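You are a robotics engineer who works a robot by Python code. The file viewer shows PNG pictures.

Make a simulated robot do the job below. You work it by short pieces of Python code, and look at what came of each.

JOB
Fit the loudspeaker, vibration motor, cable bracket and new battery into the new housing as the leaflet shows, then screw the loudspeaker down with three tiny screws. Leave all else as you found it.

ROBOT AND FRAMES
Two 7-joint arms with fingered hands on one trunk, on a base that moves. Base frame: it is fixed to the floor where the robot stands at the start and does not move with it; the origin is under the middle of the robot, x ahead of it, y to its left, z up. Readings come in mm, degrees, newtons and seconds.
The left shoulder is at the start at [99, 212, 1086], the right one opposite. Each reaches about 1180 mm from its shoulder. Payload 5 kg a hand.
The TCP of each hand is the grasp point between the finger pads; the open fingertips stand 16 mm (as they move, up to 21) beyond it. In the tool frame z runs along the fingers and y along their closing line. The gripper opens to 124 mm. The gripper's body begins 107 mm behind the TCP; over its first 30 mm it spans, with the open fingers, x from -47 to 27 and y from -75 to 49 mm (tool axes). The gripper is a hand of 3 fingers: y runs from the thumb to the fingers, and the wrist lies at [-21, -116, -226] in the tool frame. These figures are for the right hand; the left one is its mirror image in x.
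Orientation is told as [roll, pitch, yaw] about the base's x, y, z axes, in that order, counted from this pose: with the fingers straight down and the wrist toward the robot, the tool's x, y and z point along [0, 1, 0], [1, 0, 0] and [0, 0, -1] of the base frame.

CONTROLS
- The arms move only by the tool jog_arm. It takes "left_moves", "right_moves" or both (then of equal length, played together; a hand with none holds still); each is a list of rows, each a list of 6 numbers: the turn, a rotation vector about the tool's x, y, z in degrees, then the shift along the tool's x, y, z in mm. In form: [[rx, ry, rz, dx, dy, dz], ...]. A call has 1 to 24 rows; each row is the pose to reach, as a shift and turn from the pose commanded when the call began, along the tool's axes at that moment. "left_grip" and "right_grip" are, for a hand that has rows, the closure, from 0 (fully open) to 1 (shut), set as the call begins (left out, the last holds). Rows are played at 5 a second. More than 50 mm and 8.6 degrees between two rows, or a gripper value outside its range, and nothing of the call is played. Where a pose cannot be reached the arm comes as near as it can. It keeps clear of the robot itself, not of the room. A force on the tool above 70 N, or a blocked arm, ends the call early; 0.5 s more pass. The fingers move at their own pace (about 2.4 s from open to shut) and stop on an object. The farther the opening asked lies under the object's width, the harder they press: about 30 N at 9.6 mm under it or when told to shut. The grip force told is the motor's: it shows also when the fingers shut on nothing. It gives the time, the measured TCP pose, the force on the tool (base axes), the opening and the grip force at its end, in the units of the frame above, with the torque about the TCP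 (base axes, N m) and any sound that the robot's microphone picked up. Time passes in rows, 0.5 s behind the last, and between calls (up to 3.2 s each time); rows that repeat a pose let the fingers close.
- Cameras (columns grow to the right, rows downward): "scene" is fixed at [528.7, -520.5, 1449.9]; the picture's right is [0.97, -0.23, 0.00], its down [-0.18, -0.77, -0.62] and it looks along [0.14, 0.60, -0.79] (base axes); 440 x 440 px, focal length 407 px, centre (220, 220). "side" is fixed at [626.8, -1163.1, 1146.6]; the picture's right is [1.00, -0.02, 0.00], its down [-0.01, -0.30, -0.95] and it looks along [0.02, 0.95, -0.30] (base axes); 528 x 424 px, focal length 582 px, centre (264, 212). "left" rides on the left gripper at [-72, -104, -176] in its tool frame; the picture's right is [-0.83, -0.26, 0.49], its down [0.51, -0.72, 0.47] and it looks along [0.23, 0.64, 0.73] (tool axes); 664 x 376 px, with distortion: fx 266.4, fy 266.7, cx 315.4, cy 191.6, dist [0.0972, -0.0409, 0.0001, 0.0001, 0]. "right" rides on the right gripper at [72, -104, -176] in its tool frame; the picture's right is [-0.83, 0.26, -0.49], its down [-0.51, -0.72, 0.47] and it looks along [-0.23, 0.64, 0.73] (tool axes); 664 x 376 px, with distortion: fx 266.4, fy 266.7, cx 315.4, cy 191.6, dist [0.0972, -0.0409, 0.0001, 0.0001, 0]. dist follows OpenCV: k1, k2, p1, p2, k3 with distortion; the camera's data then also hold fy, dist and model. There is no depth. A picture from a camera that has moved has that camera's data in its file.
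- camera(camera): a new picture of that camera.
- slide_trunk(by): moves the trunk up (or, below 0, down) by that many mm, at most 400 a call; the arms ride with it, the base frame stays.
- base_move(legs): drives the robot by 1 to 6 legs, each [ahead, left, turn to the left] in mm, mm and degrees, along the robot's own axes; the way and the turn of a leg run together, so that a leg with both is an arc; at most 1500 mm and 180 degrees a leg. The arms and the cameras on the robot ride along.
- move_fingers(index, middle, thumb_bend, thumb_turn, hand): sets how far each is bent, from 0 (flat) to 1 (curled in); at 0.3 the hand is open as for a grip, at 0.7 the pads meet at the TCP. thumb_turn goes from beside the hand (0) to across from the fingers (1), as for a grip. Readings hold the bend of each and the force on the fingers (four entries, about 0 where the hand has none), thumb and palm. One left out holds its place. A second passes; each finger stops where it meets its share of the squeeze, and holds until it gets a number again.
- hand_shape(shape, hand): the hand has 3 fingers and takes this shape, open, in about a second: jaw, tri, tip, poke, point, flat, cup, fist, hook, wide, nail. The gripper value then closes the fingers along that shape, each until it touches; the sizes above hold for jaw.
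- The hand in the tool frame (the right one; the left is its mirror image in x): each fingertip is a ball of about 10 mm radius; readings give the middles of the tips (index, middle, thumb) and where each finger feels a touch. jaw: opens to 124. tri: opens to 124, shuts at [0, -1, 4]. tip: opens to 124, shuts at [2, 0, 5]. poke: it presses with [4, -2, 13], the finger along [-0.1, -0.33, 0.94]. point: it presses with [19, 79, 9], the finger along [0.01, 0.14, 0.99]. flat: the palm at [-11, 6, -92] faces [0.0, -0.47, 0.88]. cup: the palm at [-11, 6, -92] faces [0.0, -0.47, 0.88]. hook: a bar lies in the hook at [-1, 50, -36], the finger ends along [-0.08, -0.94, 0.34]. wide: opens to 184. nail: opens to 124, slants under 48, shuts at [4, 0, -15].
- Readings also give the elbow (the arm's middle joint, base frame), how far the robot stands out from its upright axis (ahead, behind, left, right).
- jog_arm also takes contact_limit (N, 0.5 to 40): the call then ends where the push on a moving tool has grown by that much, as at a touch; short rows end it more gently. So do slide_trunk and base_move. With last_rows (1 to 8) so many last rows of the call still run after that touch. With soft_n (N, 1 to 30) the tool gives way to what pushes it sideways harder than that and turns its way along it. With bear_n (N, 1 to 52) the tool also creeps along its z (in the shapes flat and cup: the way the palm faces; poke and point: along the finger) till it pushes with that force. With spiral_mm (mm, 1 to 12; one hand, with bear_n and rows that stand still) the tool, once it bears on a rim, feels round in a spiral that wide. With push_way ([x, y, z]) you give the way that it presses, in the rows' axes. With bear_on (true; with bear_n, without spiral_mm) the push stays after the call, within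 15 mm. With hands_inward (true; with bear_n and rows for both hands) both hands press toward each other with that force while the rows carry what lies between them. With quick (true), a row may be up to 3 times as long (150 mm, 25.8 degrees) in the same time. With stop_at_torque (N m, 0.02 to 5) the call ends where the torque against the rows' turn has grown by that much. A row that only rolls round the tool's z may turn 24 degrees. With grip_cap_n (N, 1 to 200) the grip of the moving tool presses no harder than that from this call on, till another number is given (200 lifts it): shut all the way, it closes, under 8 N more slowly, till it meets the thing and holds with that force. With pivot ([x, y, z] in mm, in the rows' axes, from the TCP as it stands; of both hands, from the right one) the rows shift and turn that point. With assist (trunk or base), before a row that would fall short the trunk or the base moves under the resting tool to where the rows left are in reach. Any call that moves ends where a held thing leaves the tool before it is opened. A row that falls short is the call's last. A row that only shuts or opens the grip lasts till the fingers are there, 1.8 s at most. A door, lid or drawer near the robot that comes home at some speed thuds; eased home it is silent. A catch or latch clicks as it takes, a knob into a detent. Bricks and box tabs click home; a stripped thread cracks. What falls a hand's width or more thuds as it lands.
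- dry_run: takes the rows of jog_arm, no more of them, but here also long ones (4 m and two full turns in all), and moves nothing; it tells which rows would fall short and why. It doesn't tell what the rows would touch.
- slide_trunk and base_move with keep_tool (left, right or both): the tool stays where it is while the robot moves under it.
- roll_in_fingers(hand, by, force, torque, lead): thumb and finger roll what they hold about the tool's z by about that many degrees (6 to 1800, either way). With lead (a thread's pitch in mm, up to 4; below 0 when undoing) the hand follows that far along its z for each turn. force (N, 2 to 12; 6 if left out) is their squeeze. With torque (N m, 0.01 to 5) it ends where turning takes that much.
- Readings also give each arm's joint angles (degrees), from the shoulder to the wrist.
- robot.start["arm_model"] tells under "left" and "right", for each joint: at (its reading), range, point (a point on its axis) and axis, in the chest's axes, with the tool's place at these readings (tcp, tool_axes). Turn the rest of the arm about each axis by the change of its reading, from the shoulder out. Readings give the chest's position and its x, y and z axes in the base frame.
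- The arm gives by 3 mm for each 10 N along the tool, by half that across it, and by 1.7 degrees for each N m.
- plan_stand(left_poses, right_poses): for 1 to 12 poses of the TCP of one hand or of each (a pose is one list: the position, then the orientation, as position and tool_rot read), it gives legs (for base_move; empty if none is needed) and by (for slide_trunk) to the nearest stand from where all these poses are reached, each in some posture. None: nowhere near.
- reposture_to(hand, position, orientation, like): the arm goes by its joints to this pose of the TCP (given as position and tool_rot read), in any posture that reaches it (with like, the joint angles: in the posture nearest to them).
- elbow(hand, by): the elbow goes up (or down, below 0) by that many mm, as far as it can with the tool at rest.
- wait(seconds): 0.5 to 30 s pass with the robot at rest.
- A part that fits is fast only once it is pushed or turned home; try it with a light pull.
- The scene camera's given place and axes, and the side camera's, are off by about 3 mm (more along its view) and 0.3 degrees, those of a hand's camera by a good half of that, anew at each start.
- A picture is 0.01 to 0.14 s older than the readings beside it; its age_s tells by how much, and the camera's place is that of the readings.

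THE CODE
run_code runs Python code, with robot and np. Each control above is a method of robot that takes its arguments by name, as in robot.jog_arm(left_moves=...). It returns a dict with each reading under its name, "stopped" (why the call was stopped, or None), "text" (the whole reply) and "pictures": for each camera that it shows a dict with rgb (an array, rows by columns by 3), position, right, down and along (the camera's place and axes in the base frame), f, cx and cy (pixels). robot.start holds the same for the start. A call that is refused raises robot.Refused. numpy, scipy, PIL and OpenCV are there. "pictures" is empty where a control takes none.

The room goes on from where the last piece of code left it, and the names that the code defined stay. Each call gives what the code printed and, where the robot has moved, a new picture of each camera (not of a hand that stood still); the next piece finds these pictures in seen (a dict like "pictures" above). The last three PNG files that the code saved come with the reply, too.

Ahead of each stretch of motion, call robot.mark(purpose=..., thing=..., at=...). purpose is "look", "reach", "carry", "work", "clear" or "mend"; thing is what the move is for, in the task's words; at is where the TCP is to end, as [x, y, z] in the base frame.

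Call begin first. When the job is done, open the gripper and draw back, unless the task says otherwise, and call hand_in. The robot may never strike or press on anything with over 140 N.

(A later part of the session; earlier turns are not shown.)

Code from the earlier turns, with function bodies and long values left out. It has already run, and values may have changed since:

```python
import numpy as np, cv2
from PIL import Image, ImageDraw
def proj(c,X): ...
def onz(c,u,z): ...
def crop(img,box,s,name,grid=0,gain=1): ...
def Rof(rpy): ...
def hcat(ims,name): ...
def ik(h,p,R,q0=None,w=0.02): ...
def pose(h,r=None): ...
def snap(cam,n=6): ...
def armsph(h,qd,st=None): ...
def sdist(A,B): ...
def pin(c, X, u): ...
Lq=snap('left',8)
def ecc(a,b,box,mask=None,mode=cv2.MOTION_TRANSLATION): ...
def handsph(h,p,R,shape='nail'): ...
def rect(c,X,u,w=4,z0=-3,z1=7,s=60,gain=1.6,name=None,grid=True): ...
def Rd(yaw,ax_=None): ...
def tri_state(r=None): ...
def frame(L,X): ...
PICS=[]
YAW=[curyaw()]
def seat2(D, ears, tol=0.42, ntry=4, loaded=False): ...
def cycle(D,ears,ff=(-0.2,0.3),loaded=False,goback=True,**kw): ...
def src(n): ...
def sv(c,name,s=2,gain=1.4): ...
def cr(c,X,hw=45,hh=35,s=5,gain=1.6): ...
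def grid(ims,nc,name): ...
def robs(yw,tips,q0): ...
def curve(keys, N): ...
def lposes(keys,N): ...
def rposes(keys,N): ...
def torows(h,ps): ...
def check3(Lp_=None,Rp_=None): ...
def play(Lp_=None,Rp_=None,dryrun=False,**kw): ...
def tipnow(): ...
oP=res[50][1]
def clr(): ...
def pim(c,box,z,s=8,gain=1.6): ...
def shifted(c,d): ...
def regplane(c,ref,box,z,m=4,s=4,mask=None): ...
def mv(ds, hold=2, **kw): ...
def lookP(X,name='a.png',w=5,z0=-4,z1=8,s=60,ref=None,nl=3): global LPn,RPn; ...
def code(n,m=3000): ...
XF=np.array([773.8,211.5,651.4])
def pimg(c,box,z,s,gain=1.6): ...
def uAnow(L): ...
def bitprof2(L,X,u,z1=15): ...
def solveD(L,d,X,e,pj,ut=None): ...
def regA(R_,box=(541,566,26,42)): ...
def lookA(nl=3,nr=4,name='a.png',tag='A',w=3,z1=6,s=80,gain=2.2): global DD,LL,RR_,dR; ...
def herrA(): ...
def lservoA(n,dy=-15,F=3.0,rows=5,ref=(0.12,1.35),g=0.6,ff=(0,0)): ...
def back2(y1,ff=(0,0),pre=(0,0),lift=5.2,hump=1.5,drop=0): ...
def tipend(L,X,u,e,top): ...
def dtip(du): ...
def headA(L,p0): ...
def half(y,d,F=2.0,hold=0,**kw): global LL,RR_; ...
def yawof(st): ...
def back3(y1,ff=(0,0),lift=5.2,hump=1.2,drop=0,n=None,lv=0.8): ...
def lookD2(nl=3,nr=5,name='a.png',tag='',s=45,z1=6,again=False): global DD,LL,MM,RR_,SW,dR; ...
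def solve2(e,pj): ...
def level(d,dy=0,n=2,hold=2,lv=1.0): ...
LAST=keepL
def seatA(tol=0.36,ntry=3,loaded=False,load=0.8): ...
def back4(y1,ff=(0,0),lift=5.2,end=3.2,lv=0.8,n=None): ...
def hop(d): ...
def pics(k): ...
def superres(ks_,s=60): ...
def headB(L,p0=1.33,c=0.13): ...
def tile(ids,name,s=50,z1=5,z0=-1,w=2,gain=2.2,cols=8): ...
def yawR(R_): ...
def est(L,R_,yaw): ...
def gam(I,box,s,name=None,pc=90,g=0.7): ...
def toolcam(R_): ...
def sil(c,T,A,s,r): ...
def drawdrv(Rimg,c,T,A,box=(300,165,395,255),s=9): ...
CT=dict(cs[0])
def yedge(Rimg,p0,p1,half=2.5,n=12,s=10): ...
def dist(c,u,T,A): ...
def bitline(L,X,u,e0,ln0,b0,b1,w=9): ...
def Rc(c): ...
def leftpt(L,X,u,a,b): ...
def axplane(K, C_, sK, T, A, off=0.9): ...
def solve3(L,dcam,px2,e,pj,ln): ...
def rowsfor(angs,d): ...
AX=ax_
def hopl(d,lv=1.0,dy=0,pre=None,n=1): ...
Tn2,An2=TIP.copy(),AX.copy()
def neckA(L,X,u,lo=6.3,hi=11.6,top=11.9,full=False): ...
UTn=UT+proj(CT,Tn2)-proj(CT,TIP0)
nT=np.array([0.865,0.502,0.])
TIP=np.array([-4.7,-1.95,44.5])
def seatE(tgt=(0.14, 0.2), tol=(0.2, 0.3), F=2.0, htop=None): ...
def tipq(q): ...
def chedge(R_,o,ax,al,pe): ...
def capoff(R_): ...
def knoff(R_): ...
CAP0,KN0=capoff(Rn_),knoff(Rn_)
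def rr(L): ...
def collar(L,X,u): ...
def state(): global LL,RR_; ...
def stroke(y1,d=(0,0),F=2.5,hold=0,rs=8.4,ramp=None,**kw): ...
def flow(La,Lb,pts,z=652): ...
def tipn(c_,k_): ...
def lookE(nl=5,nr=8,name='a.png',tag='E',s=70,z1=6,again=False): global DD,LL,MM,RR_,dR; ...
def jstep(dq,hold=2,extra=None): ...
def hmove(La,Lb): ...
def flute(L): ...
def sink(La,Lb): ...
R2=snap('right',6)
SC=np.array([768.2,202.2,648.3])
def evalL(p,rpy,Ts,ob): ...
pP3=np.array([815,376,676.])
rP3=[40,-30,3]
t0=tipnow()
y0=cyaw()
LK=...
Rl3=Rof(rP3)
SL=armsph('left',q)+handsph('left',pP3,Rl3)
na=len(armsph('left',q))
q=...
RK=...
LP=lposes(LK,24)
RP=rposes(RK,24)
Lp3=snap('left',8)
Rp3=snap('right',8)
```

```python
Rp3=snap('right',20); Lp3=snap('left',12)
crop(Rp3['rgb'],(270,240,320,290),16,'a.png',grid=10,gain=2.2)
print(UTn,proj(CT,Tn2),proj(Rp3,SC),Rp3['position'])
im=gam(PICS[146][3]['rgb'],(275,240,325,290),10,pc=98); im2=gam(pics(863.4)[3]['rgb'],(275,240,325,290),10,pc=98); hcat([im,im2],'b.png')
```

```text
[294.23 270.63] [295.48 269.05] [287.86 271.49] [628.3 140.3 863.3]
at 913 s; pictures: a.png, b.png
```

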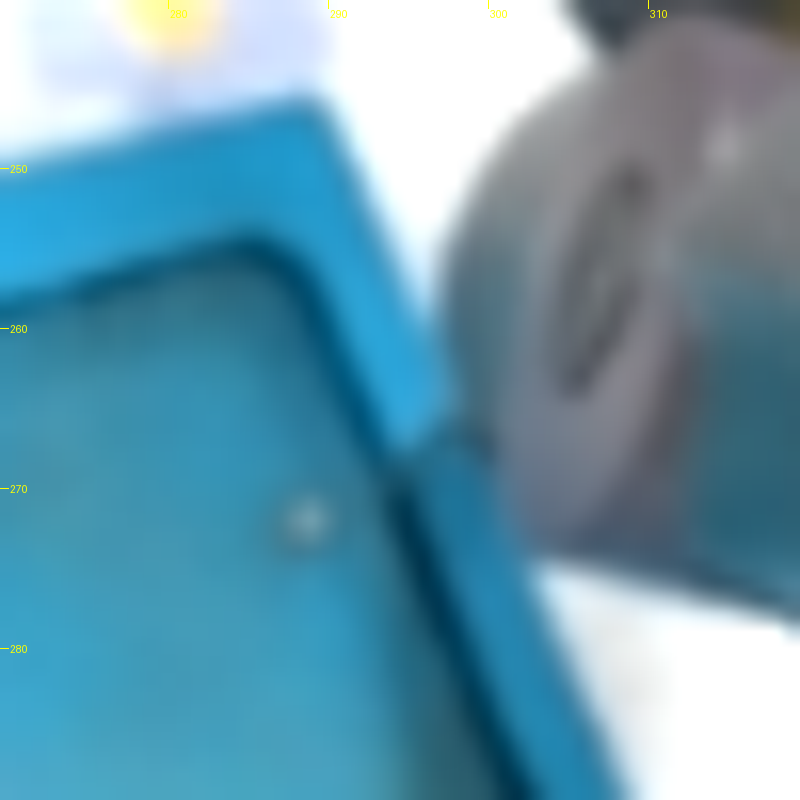

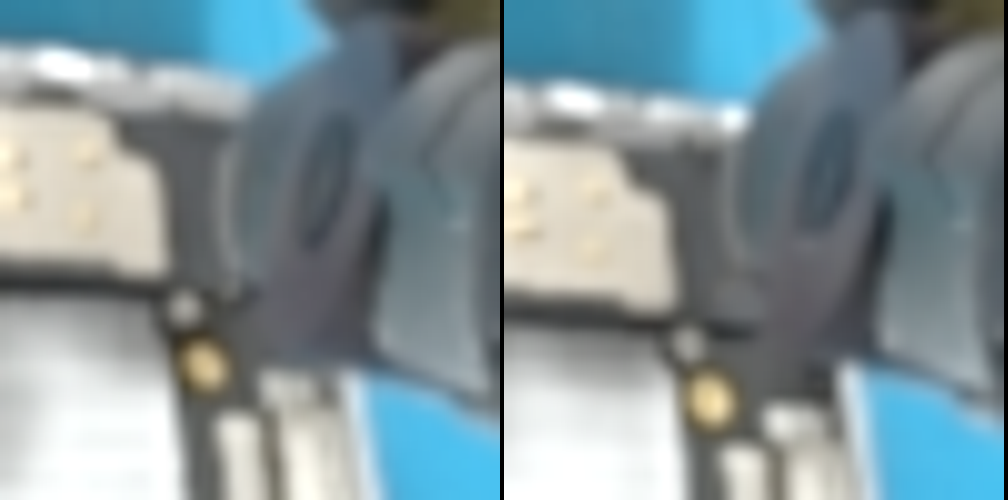

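```python
o,r_=leftpt(Lp3,SC,proj(Lp3,SC),-0.75,-1.9); uS=proj(Lp3,o+r_*100); LP3=pin(Lp3,SC,uS); RP3=pin(Rp3,SC+[0,0,1.5],np.array([288.7,272.0])); print(uS,frame(LP3,SC))
def lookQ(name='a.png',w=6,z0=-3,z1=10,s=55,nl=4,nr=4,ut=(294.3,269.6),tip=None,again=False):
    global LPn,RPn,Lq,Rq
    if not again: Lq=snap('left',nl); Rq=snap('right',nr)
    a=(ecc(Lp3,Lq,(530,90,575,130))[0]+ecc(Lp3,Lq,(500,105,530,140))[0])/2
    LPn=pin(dict(Lp3,rgb=Lq['rgb']),SC,uS+a); RPn,q=regplane(Rq,RP3,(738,772,206,226),651.0,m=6)
    im=rect(LPn,SC,uS+a,w=w,z0=z0,z1=z1,s=s,gain=1.7,name=name); print('left jitter',a,'reg',q,'cap %.2f'%(capoff(Rq)-CAP0))
    if not again: PICS.append((LAST['t'],'pocket',Lq,Rq,None,None))
    e1,t,se=frame(LPn,SC); ce=np.sqrt(1-se*se)
    for z in np.array([0,1,2,3,5.]):
        Q=onz(RPn,np.array(ut),SC[2]+z); D=Q-SC; print('  h %.1f'%z,'dxy',D[:2].round(2),'e1 %.2f proj %.2f'%(D@e1,ce*D[2]-se*(D@t)))
    return im
Lq,Rq=Lp3,Rp3; im=lookQ(again=True)
```

```text
[620.41  54.61] (array([ 0.02, -1.  ,  0.  ]), array([-1.  , -0.02,  0.  ]), np.float64(0.5443924801871883))
left jitter [0. 0.] reg 0.95 cap -1.50
  h 0.0 dxy [7.42 1.15] e1 -1.01 proj 4.05
  h 1.0 dxy [6.74 0.86] e1 -0.73 proj 4.52
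  h 2.0 dxy [6.05 0.57] e1 -0.46 proj 4.98
  h 3.0 dxy [5.37 0.28] e1 -0.18 proj 5.44
  h 5.0 dxy [ 4.   -0.29] e1 0.37 proj 6.37
at 913 s; pictures: a.png
```

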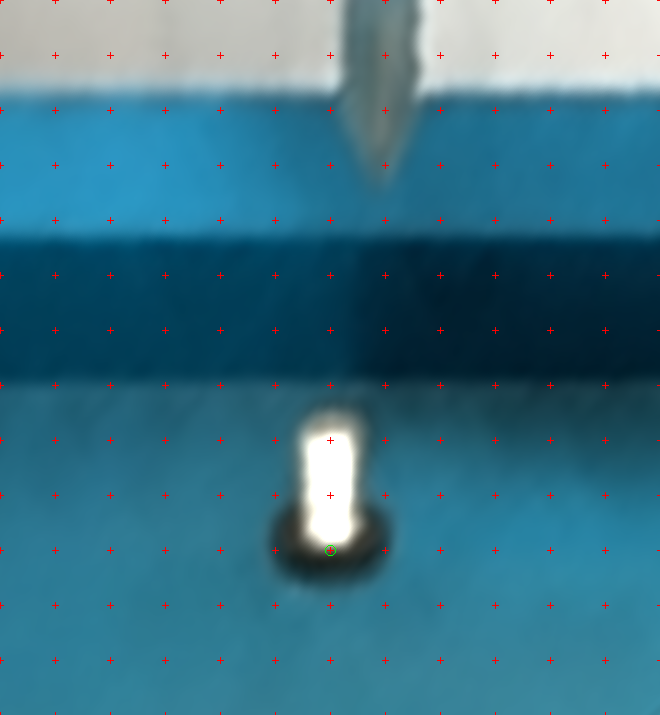

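```python
ims=[]
for R_,nm in ((PICS[146][3],'788'),(pics(863.4)[3],'863'),(pics(885.8)[3],'885'),(pics(897.6)[3],'897'),(pics(901.7)[3],'901'),(R2,'907'),(Rp3,'913')):
    im=gam(R_['rgb'],(362,166,394,194),7,pc=90); ImageDraw.Draw(im).text((2,2),nm+' %.2f'%(capoff(R_)-CAP0),fill='red'); ims.append(im)
for R_ in (PICS[146][3],pics(863.4)[3],pics(885.8)[3],pics(897.6)[3],pics(901.7)[3],R2,Rp3): ims.append(gam(R_['rgb'],(310,218,342,246),7,pc=90))
grid(ims,7,'a.png')
I=np.asarray(Rp3['rgb'],float)[260:278,286:304]; hcat([Image.fromarray((255*np.clip((c-c.min())/(np.percentile(c,90)-c.min()),0,1)).astype(np.uint8)).resize((450,450),Image.NEAREST).convert('RGB') for c in (I[...,0],I[...,1],I[...,2])],'b.png')
print(LAST['right_touch'],LAST['right_finger forces'])
rect(LP3,SC,uS,w=8,z0=4,z1=34,s=28,gain=1.5,name='c.png')
```

```text
[[-0.4, 8.5, 3.5], [-7.8, 7.3, 4.5], [-2.5, 1.1, 3.5]] [4.6, 3.7, 0.1, 0.0, 4.3, 0.0]
at 913 s; pictures: a.png, b.png, c.png
```

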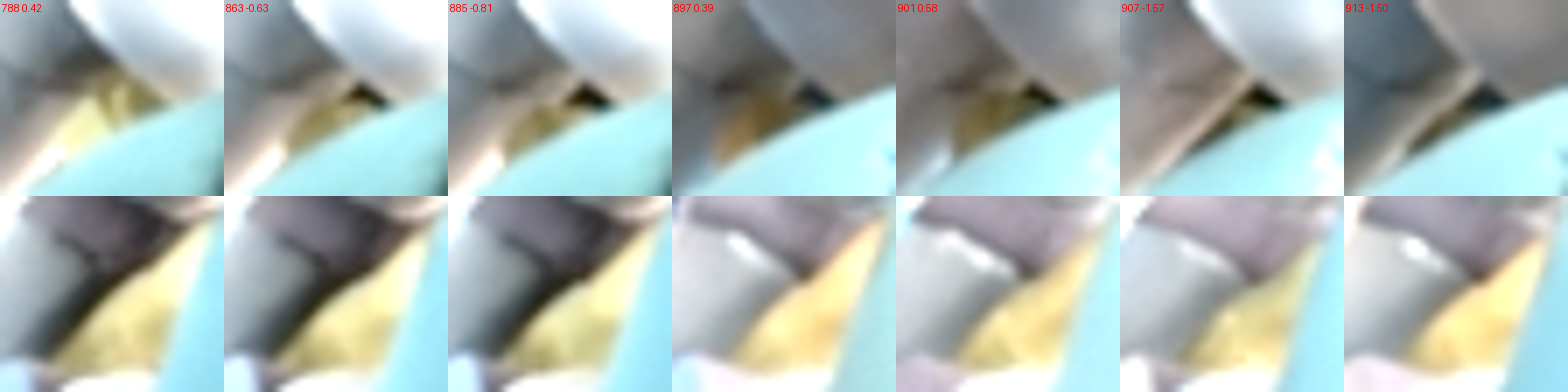

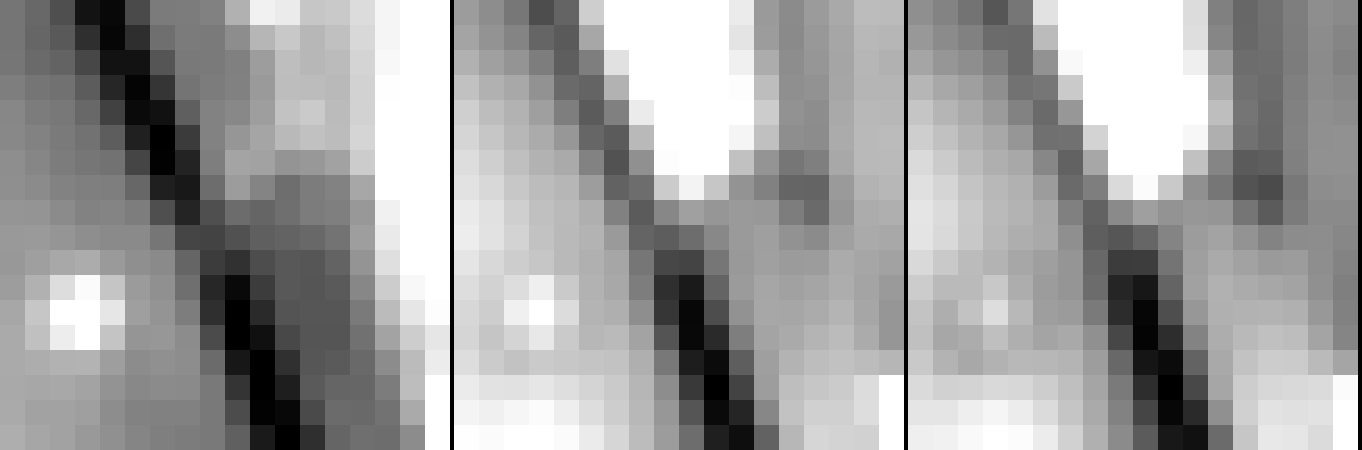

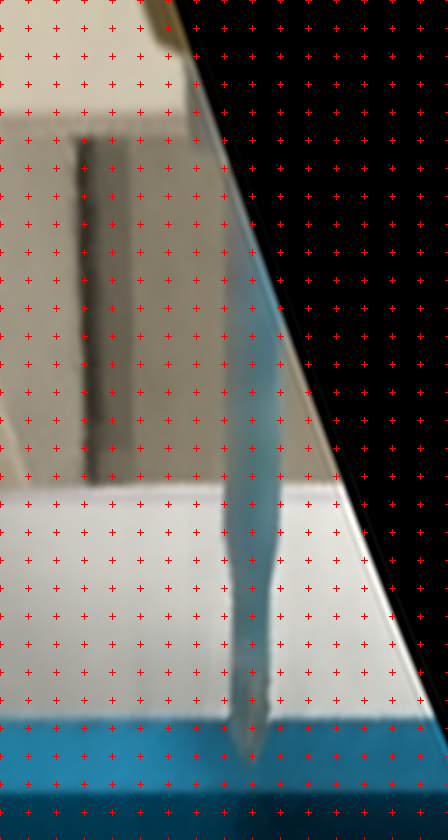

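```python
TIP=TIP+2.4*AX+0.6*nT; UTq=np.array([292.0,270.6]); im=lookQ(again=True,ut=UTq,name=None); print(tipnow(),tipnow()-SC)
for z in (6,7,8,9.):
    Q=onz(RPn,UTq,SC[2]+z); D=Q-SC; print('  h %.1f'%z,'dxy',D[:2].round(2),'e1 %.2f proj %.2f'%(-D[1],0.839*D[2]+0.544*D[0]))
```

```text
left jitter [0. 0.] reg 0.95 cap -1.50
  h 0.0 dxy [4.61 0.84] e1 -0.75 proj 2.52
  h 1.0 dxy [3.94 0.55] e1 -0.48 proj 2.99
  h 2.0 dxy [3.27 0.26] e1 -0.20 proj 3.46
  h 3.0 dxy [ 2.59 -0.02] e1 0.07 proj 3.93
  h 5.0 dxy [ 1.25 -0.6 ] e1 0.62 proj 4.87
[770.36 202.19 657.  ] [ 2.16 -0.01  8.7 ]
  h 6.0 dxy [ 0.58 -0.88] e1 0.88 proj 5.35
  h 7.0 dxy [-0.09 -1.17] e1 1.17 proj 5.82
  h 8.0 dxy [-0.77 -1.46] e1 1.46 proj 6.30
  h 9.0 dxy [-1.44 -1.74] e1 1.74 proj 6.77
at 913 s; pictures: none, as the robot has not moved
```

```python
r=mv([[2.0,0.6,-1.0],[3.2,0.8,-3.0],[3.2,0.8,-5.0]],hold=2); im=lookQ(ut=UTq)
```

```text
t 914.3 None F [0.15, 0.13, -0.28] ff [4.6 3.6 4.3] tip [775.2 202.1 651.2] []
left jitter [-0.04 -0.41] reg 0.91 cap -1.72
  h 0.0 dxy [4.12 0.33] e1 -0.26 proj 2.24
  h 1.0 dxy [3.45 0.05] e1 0.01 proj 2.72
  h 2.0 dxy [ 2.78 -0.24] e1 0.28 proj 3.19
  h 3.0 dxy [ 2.11 -0.52] e1 0.56 proj 3.66
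  h 5.0 dxy [ 0.78 -1.09] e1 1.10 proj 4.61
at 914 s; pictures: scene, right, side, a.png
```

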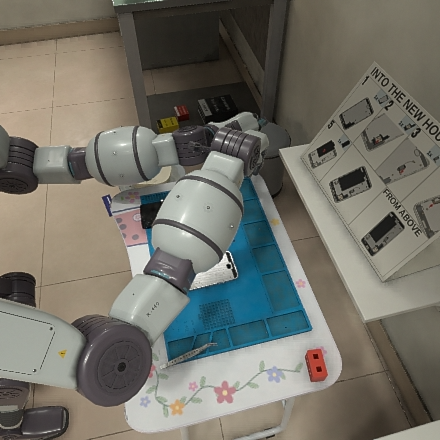

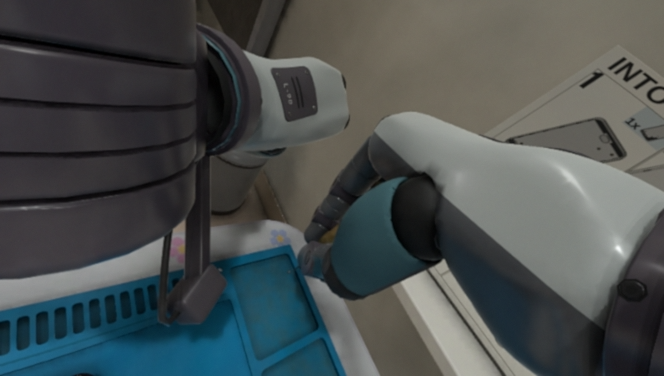

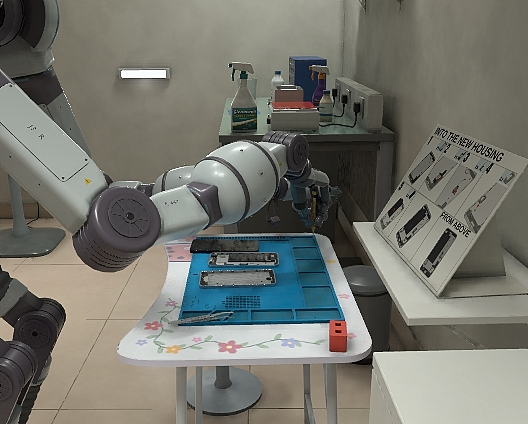

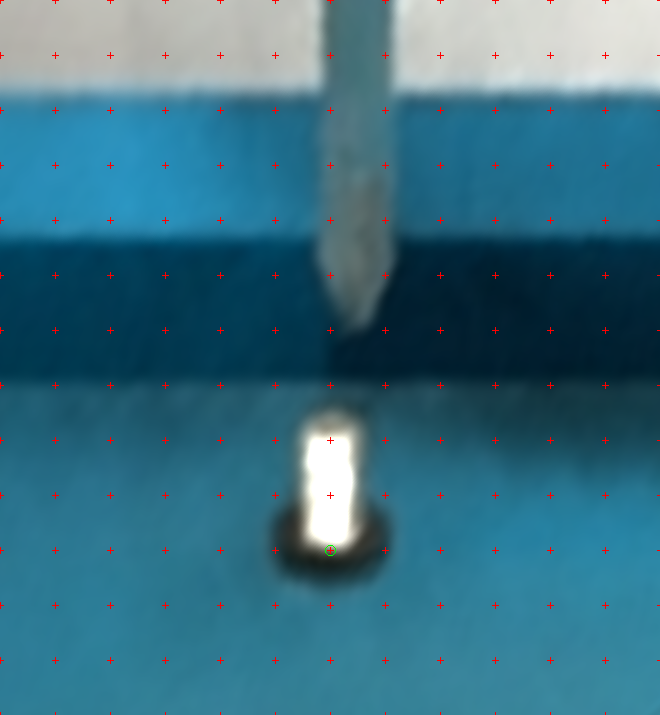

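```python
r=mv([[0.7,0.35,-0.8],[0.8,0.45,-2.8]],hold=2); im=lookQ(ut=UTq)
```

```text
t 915.2 None F [-0.18, -0.59, 0.13] ff [4.5 3.9 4.3] tip [774.8 201.9 649.2] []
left jitter [ 0.02 -0.24] reg 0.92 cap -1.09
  h 0.0 dxy [ 3.54 -0.34] e1 0.40 proj 1.92
  h 1.0 dxy [ 2.87 -0.62] e1 0.67 proj 2.39
  h 2.0 dxy [ 2.2  -0.91] e1 0.95 proj 2.86
  h 3.0 dxy [ 1.52 -1.19] e1 1.22 proj 3.33
  h 5.0 dxy [ 0.18 -1.76] e1 1.76 proj 4.28
at 915 s; pictures: scene, side, a.png
```

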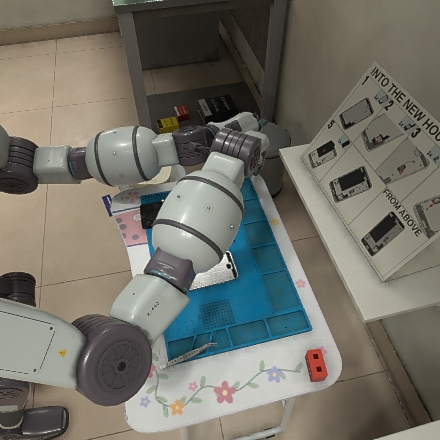

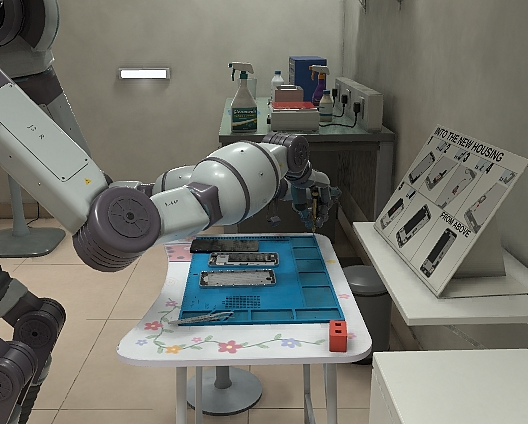

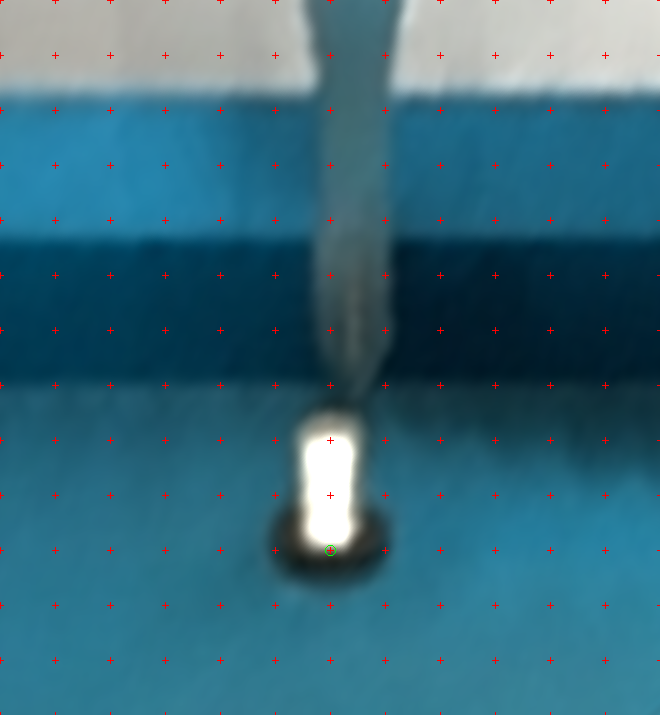

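```python
r=mv([[-0.8,0.15,0.4],[-2.0,0.3,0.4],[-3.0,0.3,0.4]],hold=2); im=lookQ(ut=UTq)
```

```text
t 916.3 None F [-0.1, -0.23, -0.01] ff [4.6 3.8 4.2] tip [772.2 203.6 648.6] []
left jitter [-0.07 -0.21] reg 0.9 cap -0.74
  h 0.0 dxy [0.27 0.55] e1 -0.54 proj 0.15
  h 1.0 dxy [-0.41  0.26] e1 -0.27 proj 0.62
  h 2.0 dxy [-1.08 -0.02] e1 0.00 proj 1.09
  h 3.0 dxy [-1.75 -0.3 ] e1 0.27 proj 1.56
  h 5.0 dxy [-3.09 -0.87] e1 0.82 proj 2.51
at 916 s; pictures: scene, right, side, a.png
```

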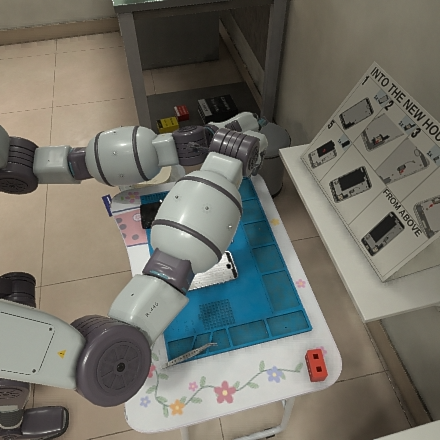

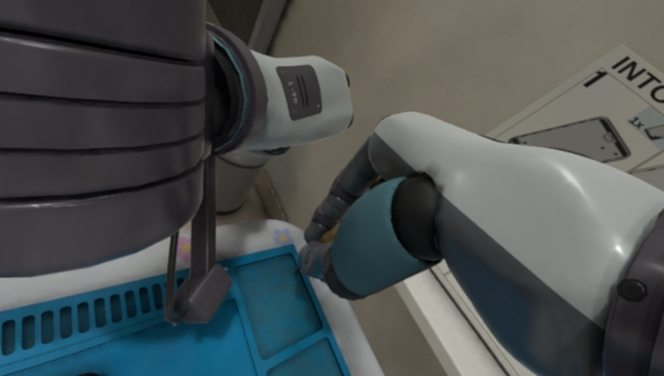

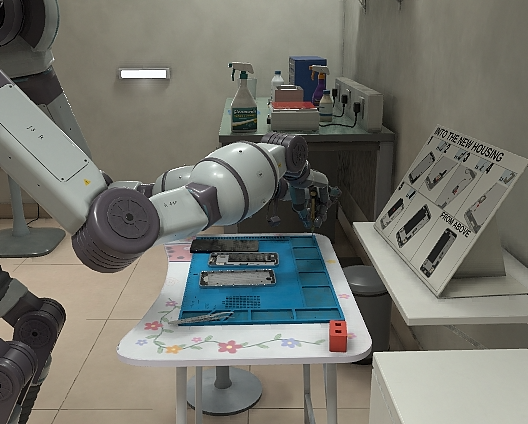

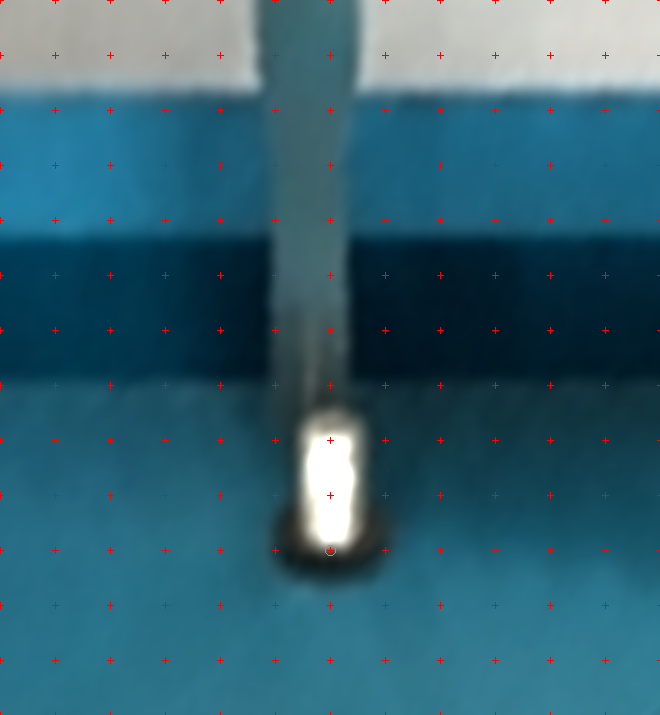

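```python
r=mv([[-0.55,-0.3,0.15]],hold=2); im=lookQ(ut=UTq)
ims=[]
for i in (78,79,80,84,85,86,87):
    L=PICS[i][2]; X=np.array([720,208,648.3]); im=rect(L,X,proj(L,X),w=6,z0=-5,z1=9,s=32,gain=1.8); ImageDraw.Draw(im).text((3,3),str(PICS[i][0]),fill='yellow'); ims.append(im)
grid(ims,4,'b.png')
```

```text
t 917.0 None F [0.03, -0.52, -0.08] ff [4.7 3.9 4.2] tip [772.3 203.5 648.6] []
left jitter [ 0.1 -0.2] reg 0.9 cap -0.75
  h 0.0 dxy [0.28 0.45] e1 -0.44 proj 0.16
  h 1.0 dxy [-0.39  0.16] e1 -0.17 proj 0.63
  h 2.0 dxy [-1.06 -0.12] e1 0.11 proj 1.10
  h 3.0 dxy [-1.73 -0.41] e1 0.38 proj 1.57
  h 5.0 dxy [-3.07 -0.98] e1 0.92 proj 2.51
at 917 s; pictures: scene, side, a.png, b.png
```

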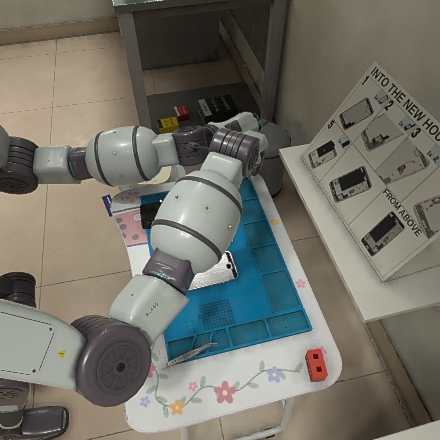

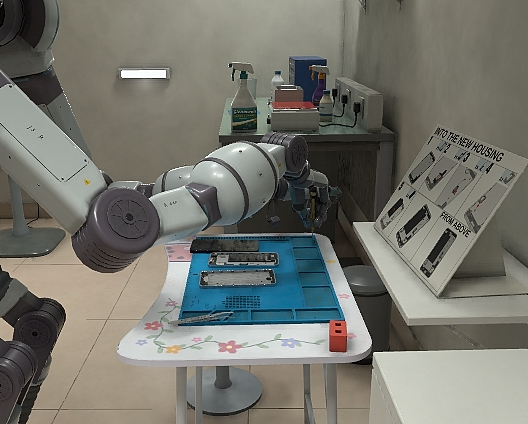

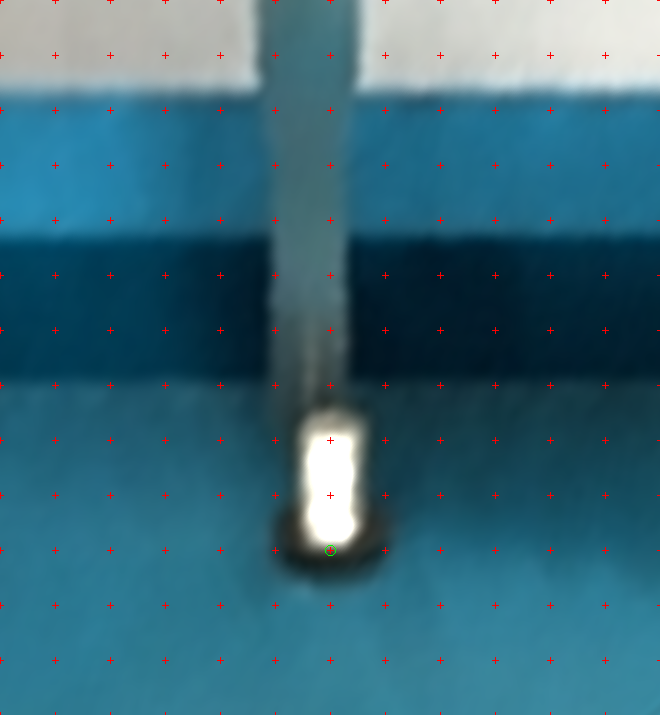

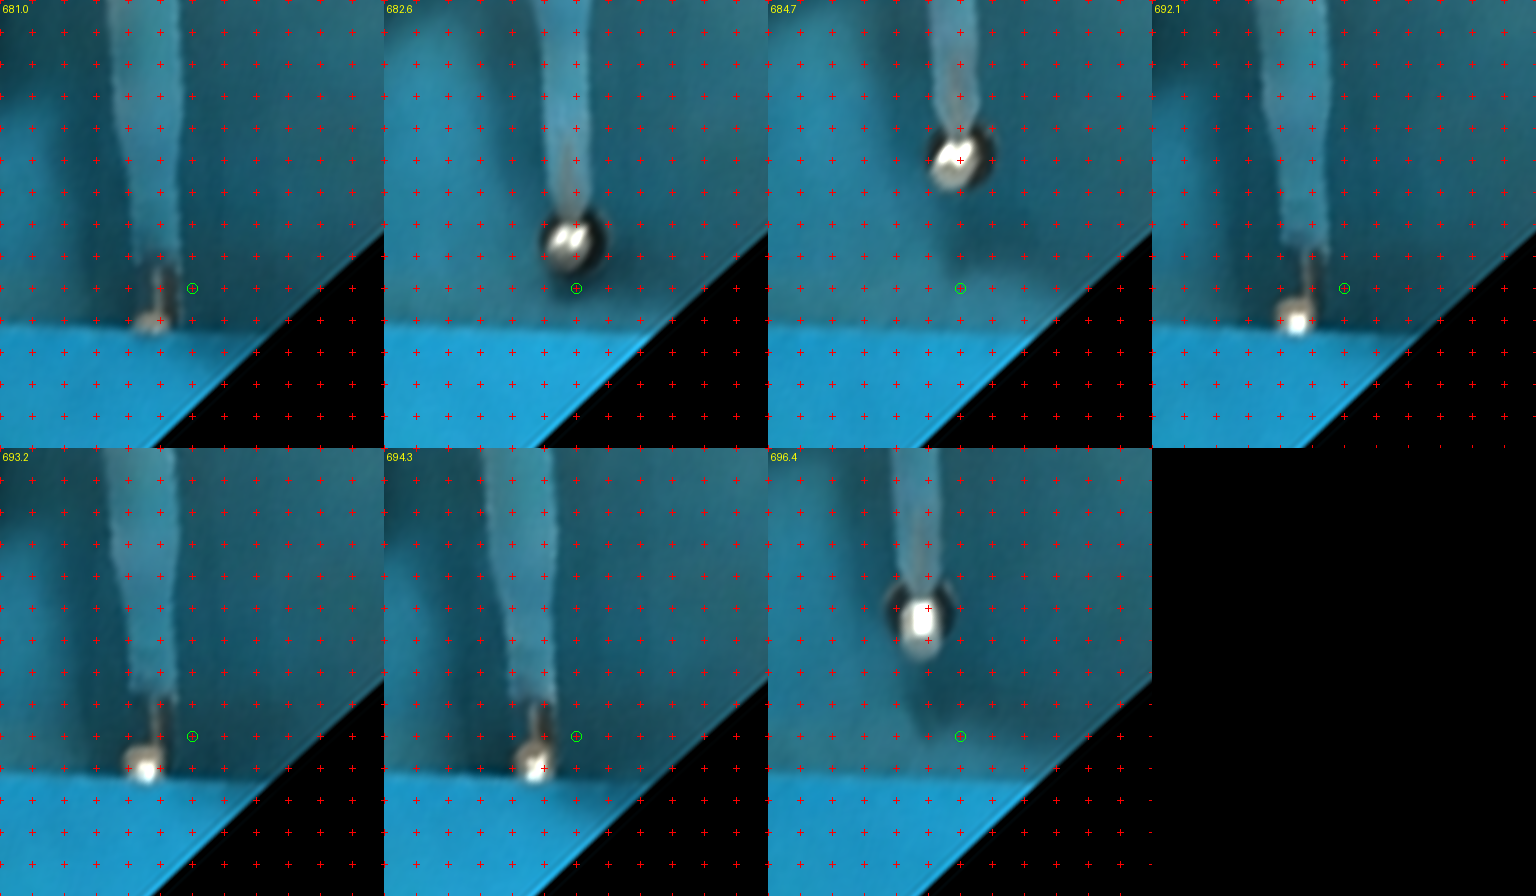

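```python
r=mv([[-0.55,-0.1,0.1]],hold=2); im=lookQ(ut=UTq)
```

```text
t 917.7 None F [-0.44, -0.3, -0.64] ff [4.5 3.8 4.4] tip [770.4 202.8 648.8] []
left jitter [ 0.17 -0.08] reg 0.91 cap -0.38
  h 0.0 dxy [-1.09 -0.29] e1 0.27 proj -0.60
  h 1.0 dxy [-1.77 -0.57] e1 0.54 proj -0.13
  h 2.0 dxy [-2.44 -0.86] e1 0.81 proj 0.34
  h 3.0 dxy [-3.12 -1.15] e1 1.09 proj 0.81
  h 5.0 dxy [-4.46 -1.72] e1 1.64 proj 1.75
at 918 s; pictures: scene, side, a.png
```

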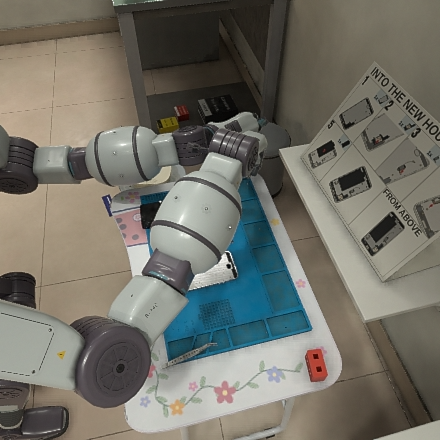

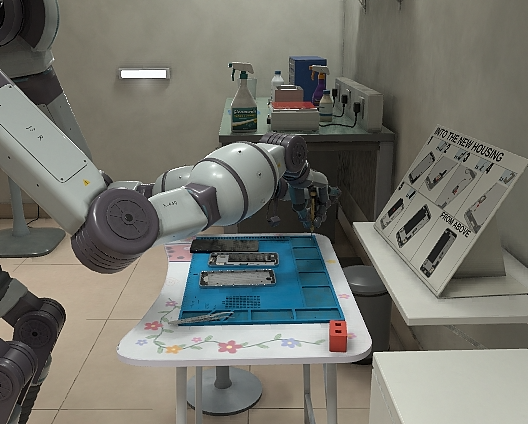

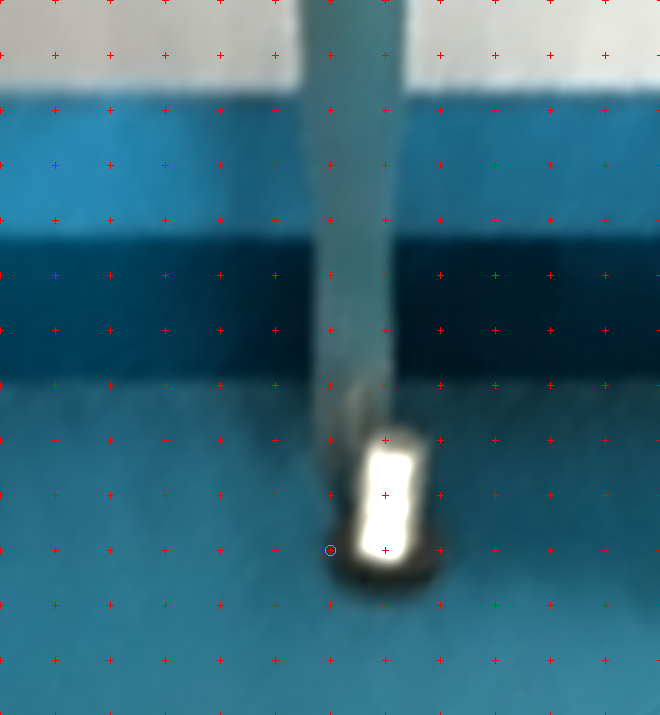

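```python
robot.mark(purpose='work',thing='third tiny screw, to lay it on its side',at=[float(x) for x in pose('right')[0]+[1,0,2.5]])
r=mv([[0.1,0,0.6],[0.4,0,1.2],[0.8,0,1.8],[1.2,0,2.3]],hold=2); im=lookQ(ut=UTq)
```

```text
t 919.0 None F [0.04, -0.04, -0.1] ff [4.6 3.9 4.2] tip [771.2 201.2 652. ] []
left jitter [ 0.06 -0.24] reg 0.91 cap -1.54
  h 0.0 dxy [1.9  0.46] e1 -0.42 proj 1.04
  h 1.0 dxy [1.23 0.17] e1 -0.15 proj 1.51
  h 2.0 dxy [ 0.56 -0.11] e1 0.12 proj 1.98
  h 3.0 dxy [-0.11 -0.4 ] e1 0.39 proj 2.45
  h 5.0 dxy [-1.46 -0.97] e1 0.94 proj 3.39
at 920 s; pictures: scene, side, a.png
```

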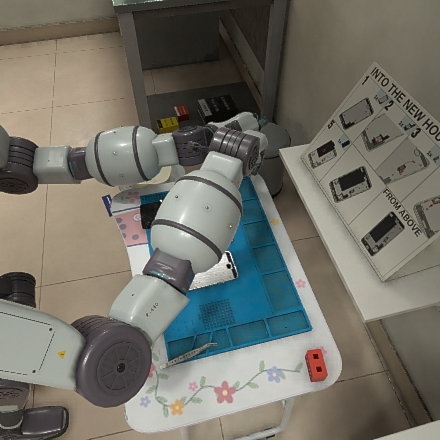

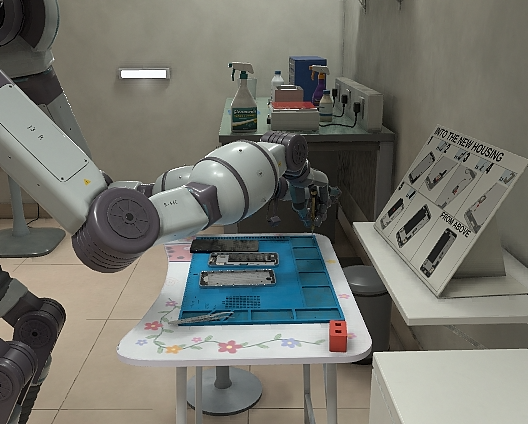

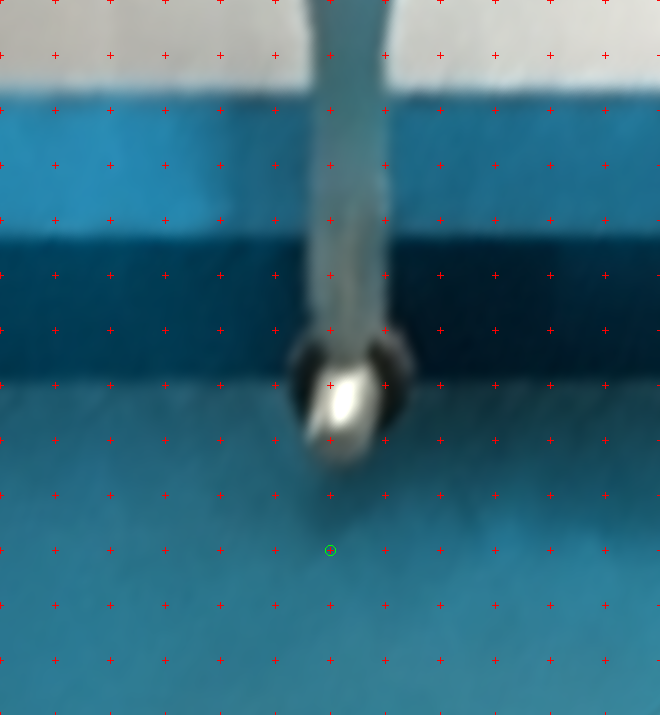

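```python
r=mv([(1.5,0,-0.15),(2.8,0,-0.3),(3.7,0,-0.3),(4.4,0,-0.3)],hold=2); im=lookQ(ut=UTq)
```

```text
t 921.2 None F [0.45, 0.14, -0.35] ff [4.7 3.7 4.4] tip [776.  202.  650.7] []
left jitter [ 0.11 -0.25] reg 0.91 cap 0.59
  h 0.0 dxy [6.25 0.57] e1 -0.45 proj 3.40
  h 1.0 dxy [5.58 0.28] e1 -0.18 proj 3.88
  h 2.0 dxy [ 4.91 -0.  ] e1 0.09 proj 4.35
  h 3.0 dxy [ 4.24 -0.29] e1 0.36 proj 4.82
  h 5.0 dxy [ 2.9  -0.86] e1 0.91 proj 5.76
at 921 s; pictures: scene, right, side, a.png
```

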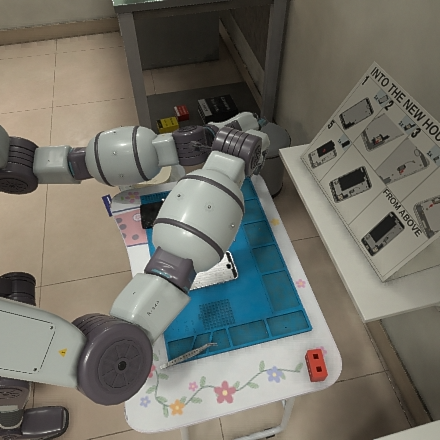

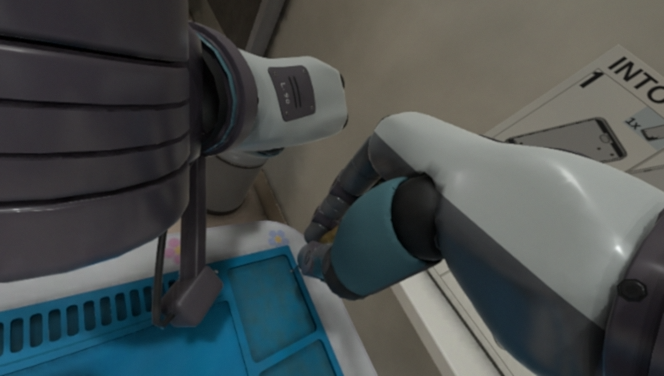

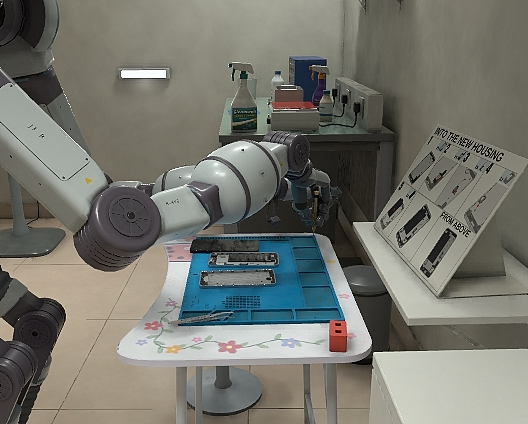

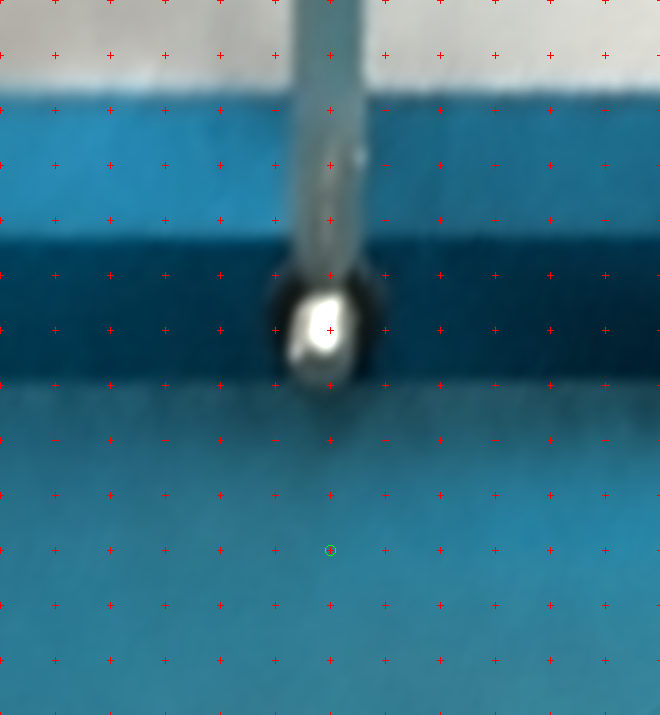

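```python
im=lookQ(ut=UTq)
sv(gam(Rq['rgb'],(250,220,340,310),8,pc=95),'b.png')
import inspect
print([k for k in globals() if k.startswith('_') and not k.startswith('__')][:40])
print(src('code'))
```

```text
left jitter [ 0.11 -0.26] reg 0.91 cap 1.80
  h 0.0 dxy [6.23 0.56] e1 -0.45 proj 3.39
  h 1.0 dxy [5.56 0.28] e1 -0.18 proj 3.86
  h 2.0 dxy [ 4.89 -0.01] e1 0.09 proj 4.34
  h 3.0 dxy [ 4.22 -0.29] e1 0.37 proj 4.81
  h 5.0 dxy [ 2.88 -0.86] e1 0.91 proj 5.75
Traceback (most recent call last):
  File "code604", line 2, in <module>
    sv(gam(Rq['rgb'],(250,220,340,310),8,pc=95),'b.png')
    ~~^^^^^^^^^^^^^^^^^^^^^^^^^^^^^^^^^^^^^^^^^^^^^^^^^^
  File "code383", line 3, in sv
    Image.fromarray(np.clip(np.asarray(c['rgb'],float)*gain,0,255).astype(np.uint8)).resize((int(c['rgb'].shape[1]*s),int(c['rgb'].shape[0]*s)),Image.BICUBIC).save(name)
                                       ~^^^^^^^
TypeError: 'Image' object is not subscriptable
at 921 s; pictures: a.png
```

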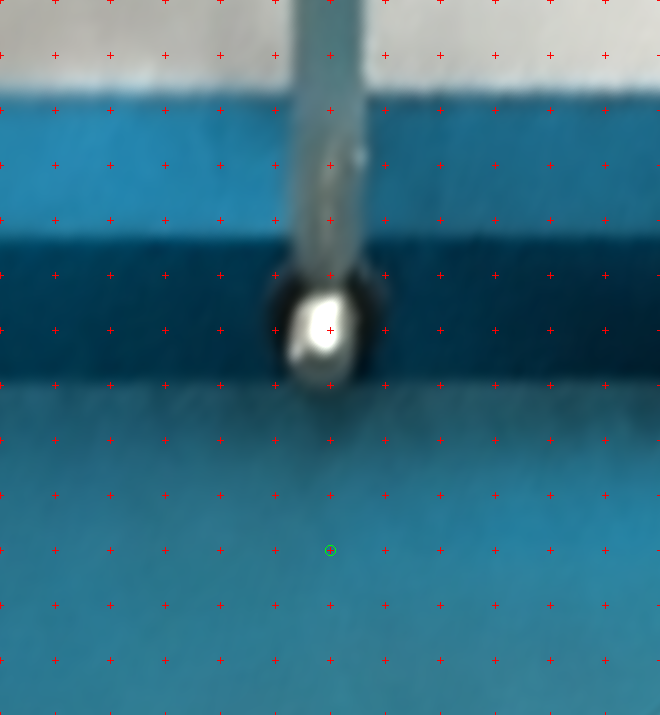

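```python
import linecache,re
ims=[]
for i in range(87,96):
    L=PICS[i][2]; im=rect(L,XF,proj(L,XF),w=6,z0=-6,z1=6,s=32,gain=1.8); ImageDraw.Draw(im).text((3,3),str(PICS[i][0]),fill='yellow'); ims.append(im)
grid(ims,3,'b.png')
```

```text
at 921 s; pictures: b.png
```

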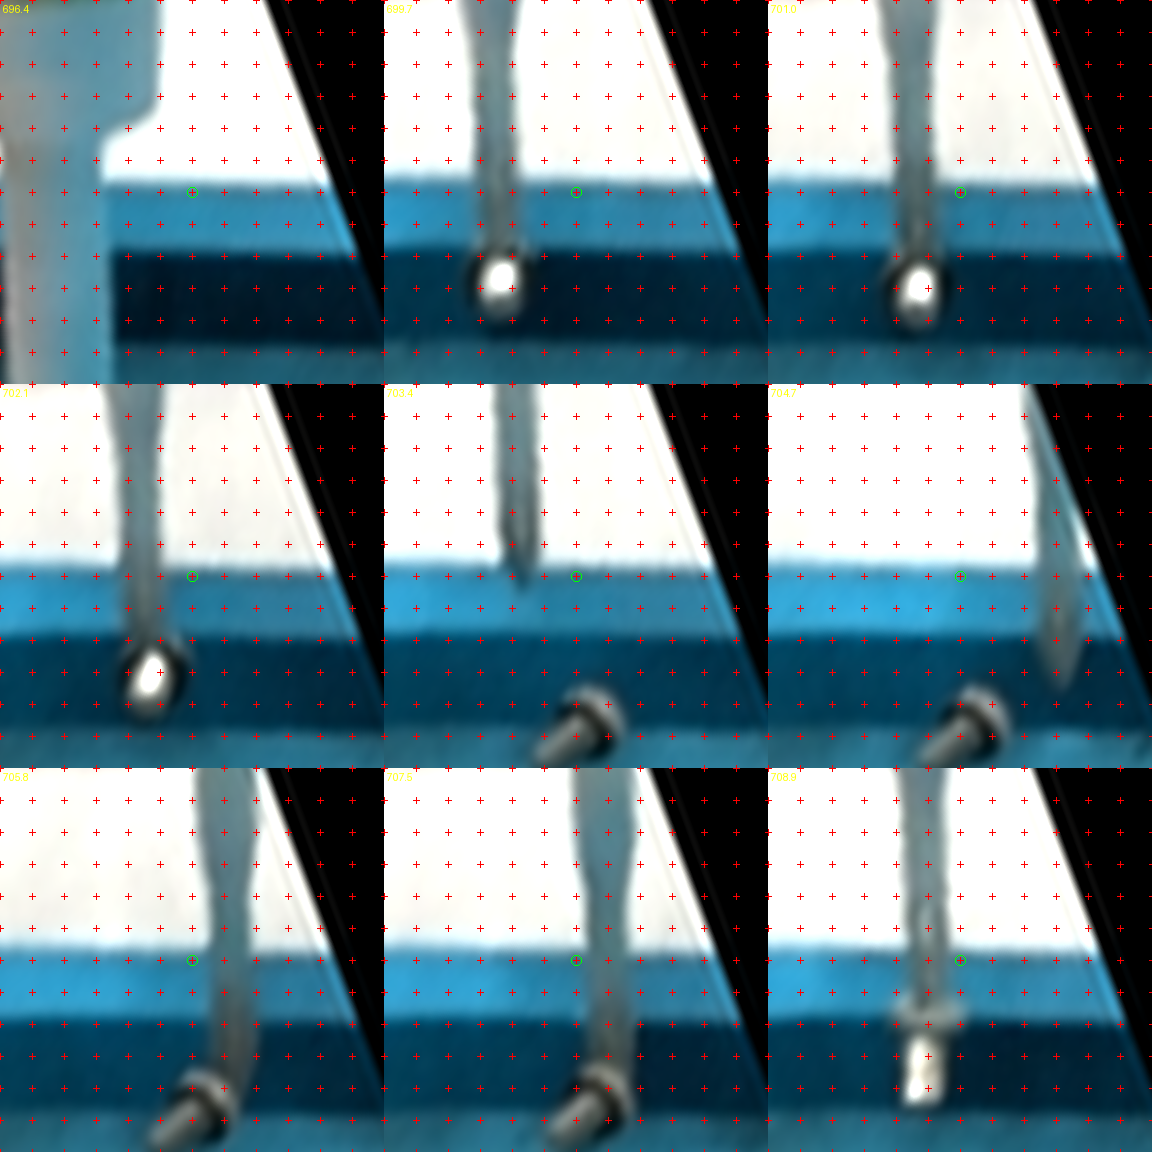

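```python
robot.mark(purpose='work',thing='third tiny screw, to lay it on its side',at=[float(x) for x in pose('right')[0]+[0,0,1.2]])
r=mv([(0,0,.4),(0,0,.8),(0,0,1.2)],hold=3); im=lookQ(ut=UTq)
```

```text
t 922.5 None F [0.17, 0.27, -0.54] ff [4.6 3.9 4.4] tip [778.6 202.8 654.7] []
left jitter [ 0.14 -0.26] reg 0.92 cap -1.77
  h 0.0 dxy [8.32 0.93] e1 -0.79 proj 4.54
  h 1.0 dxy [7.65 0.65] e1 -0.51 proj 5.01
  h 2.0 dxy [6.98 0.36] e1 -0.24 proj 5.48
  h 3.0 dxy [6.31 0.08] e1 0.03 proj 5.95
  h 5.0 dxy [ 4.97 -0.49] e1 0.58 proj 6.89
at 923 s; pictures: scene, side, a.png
```

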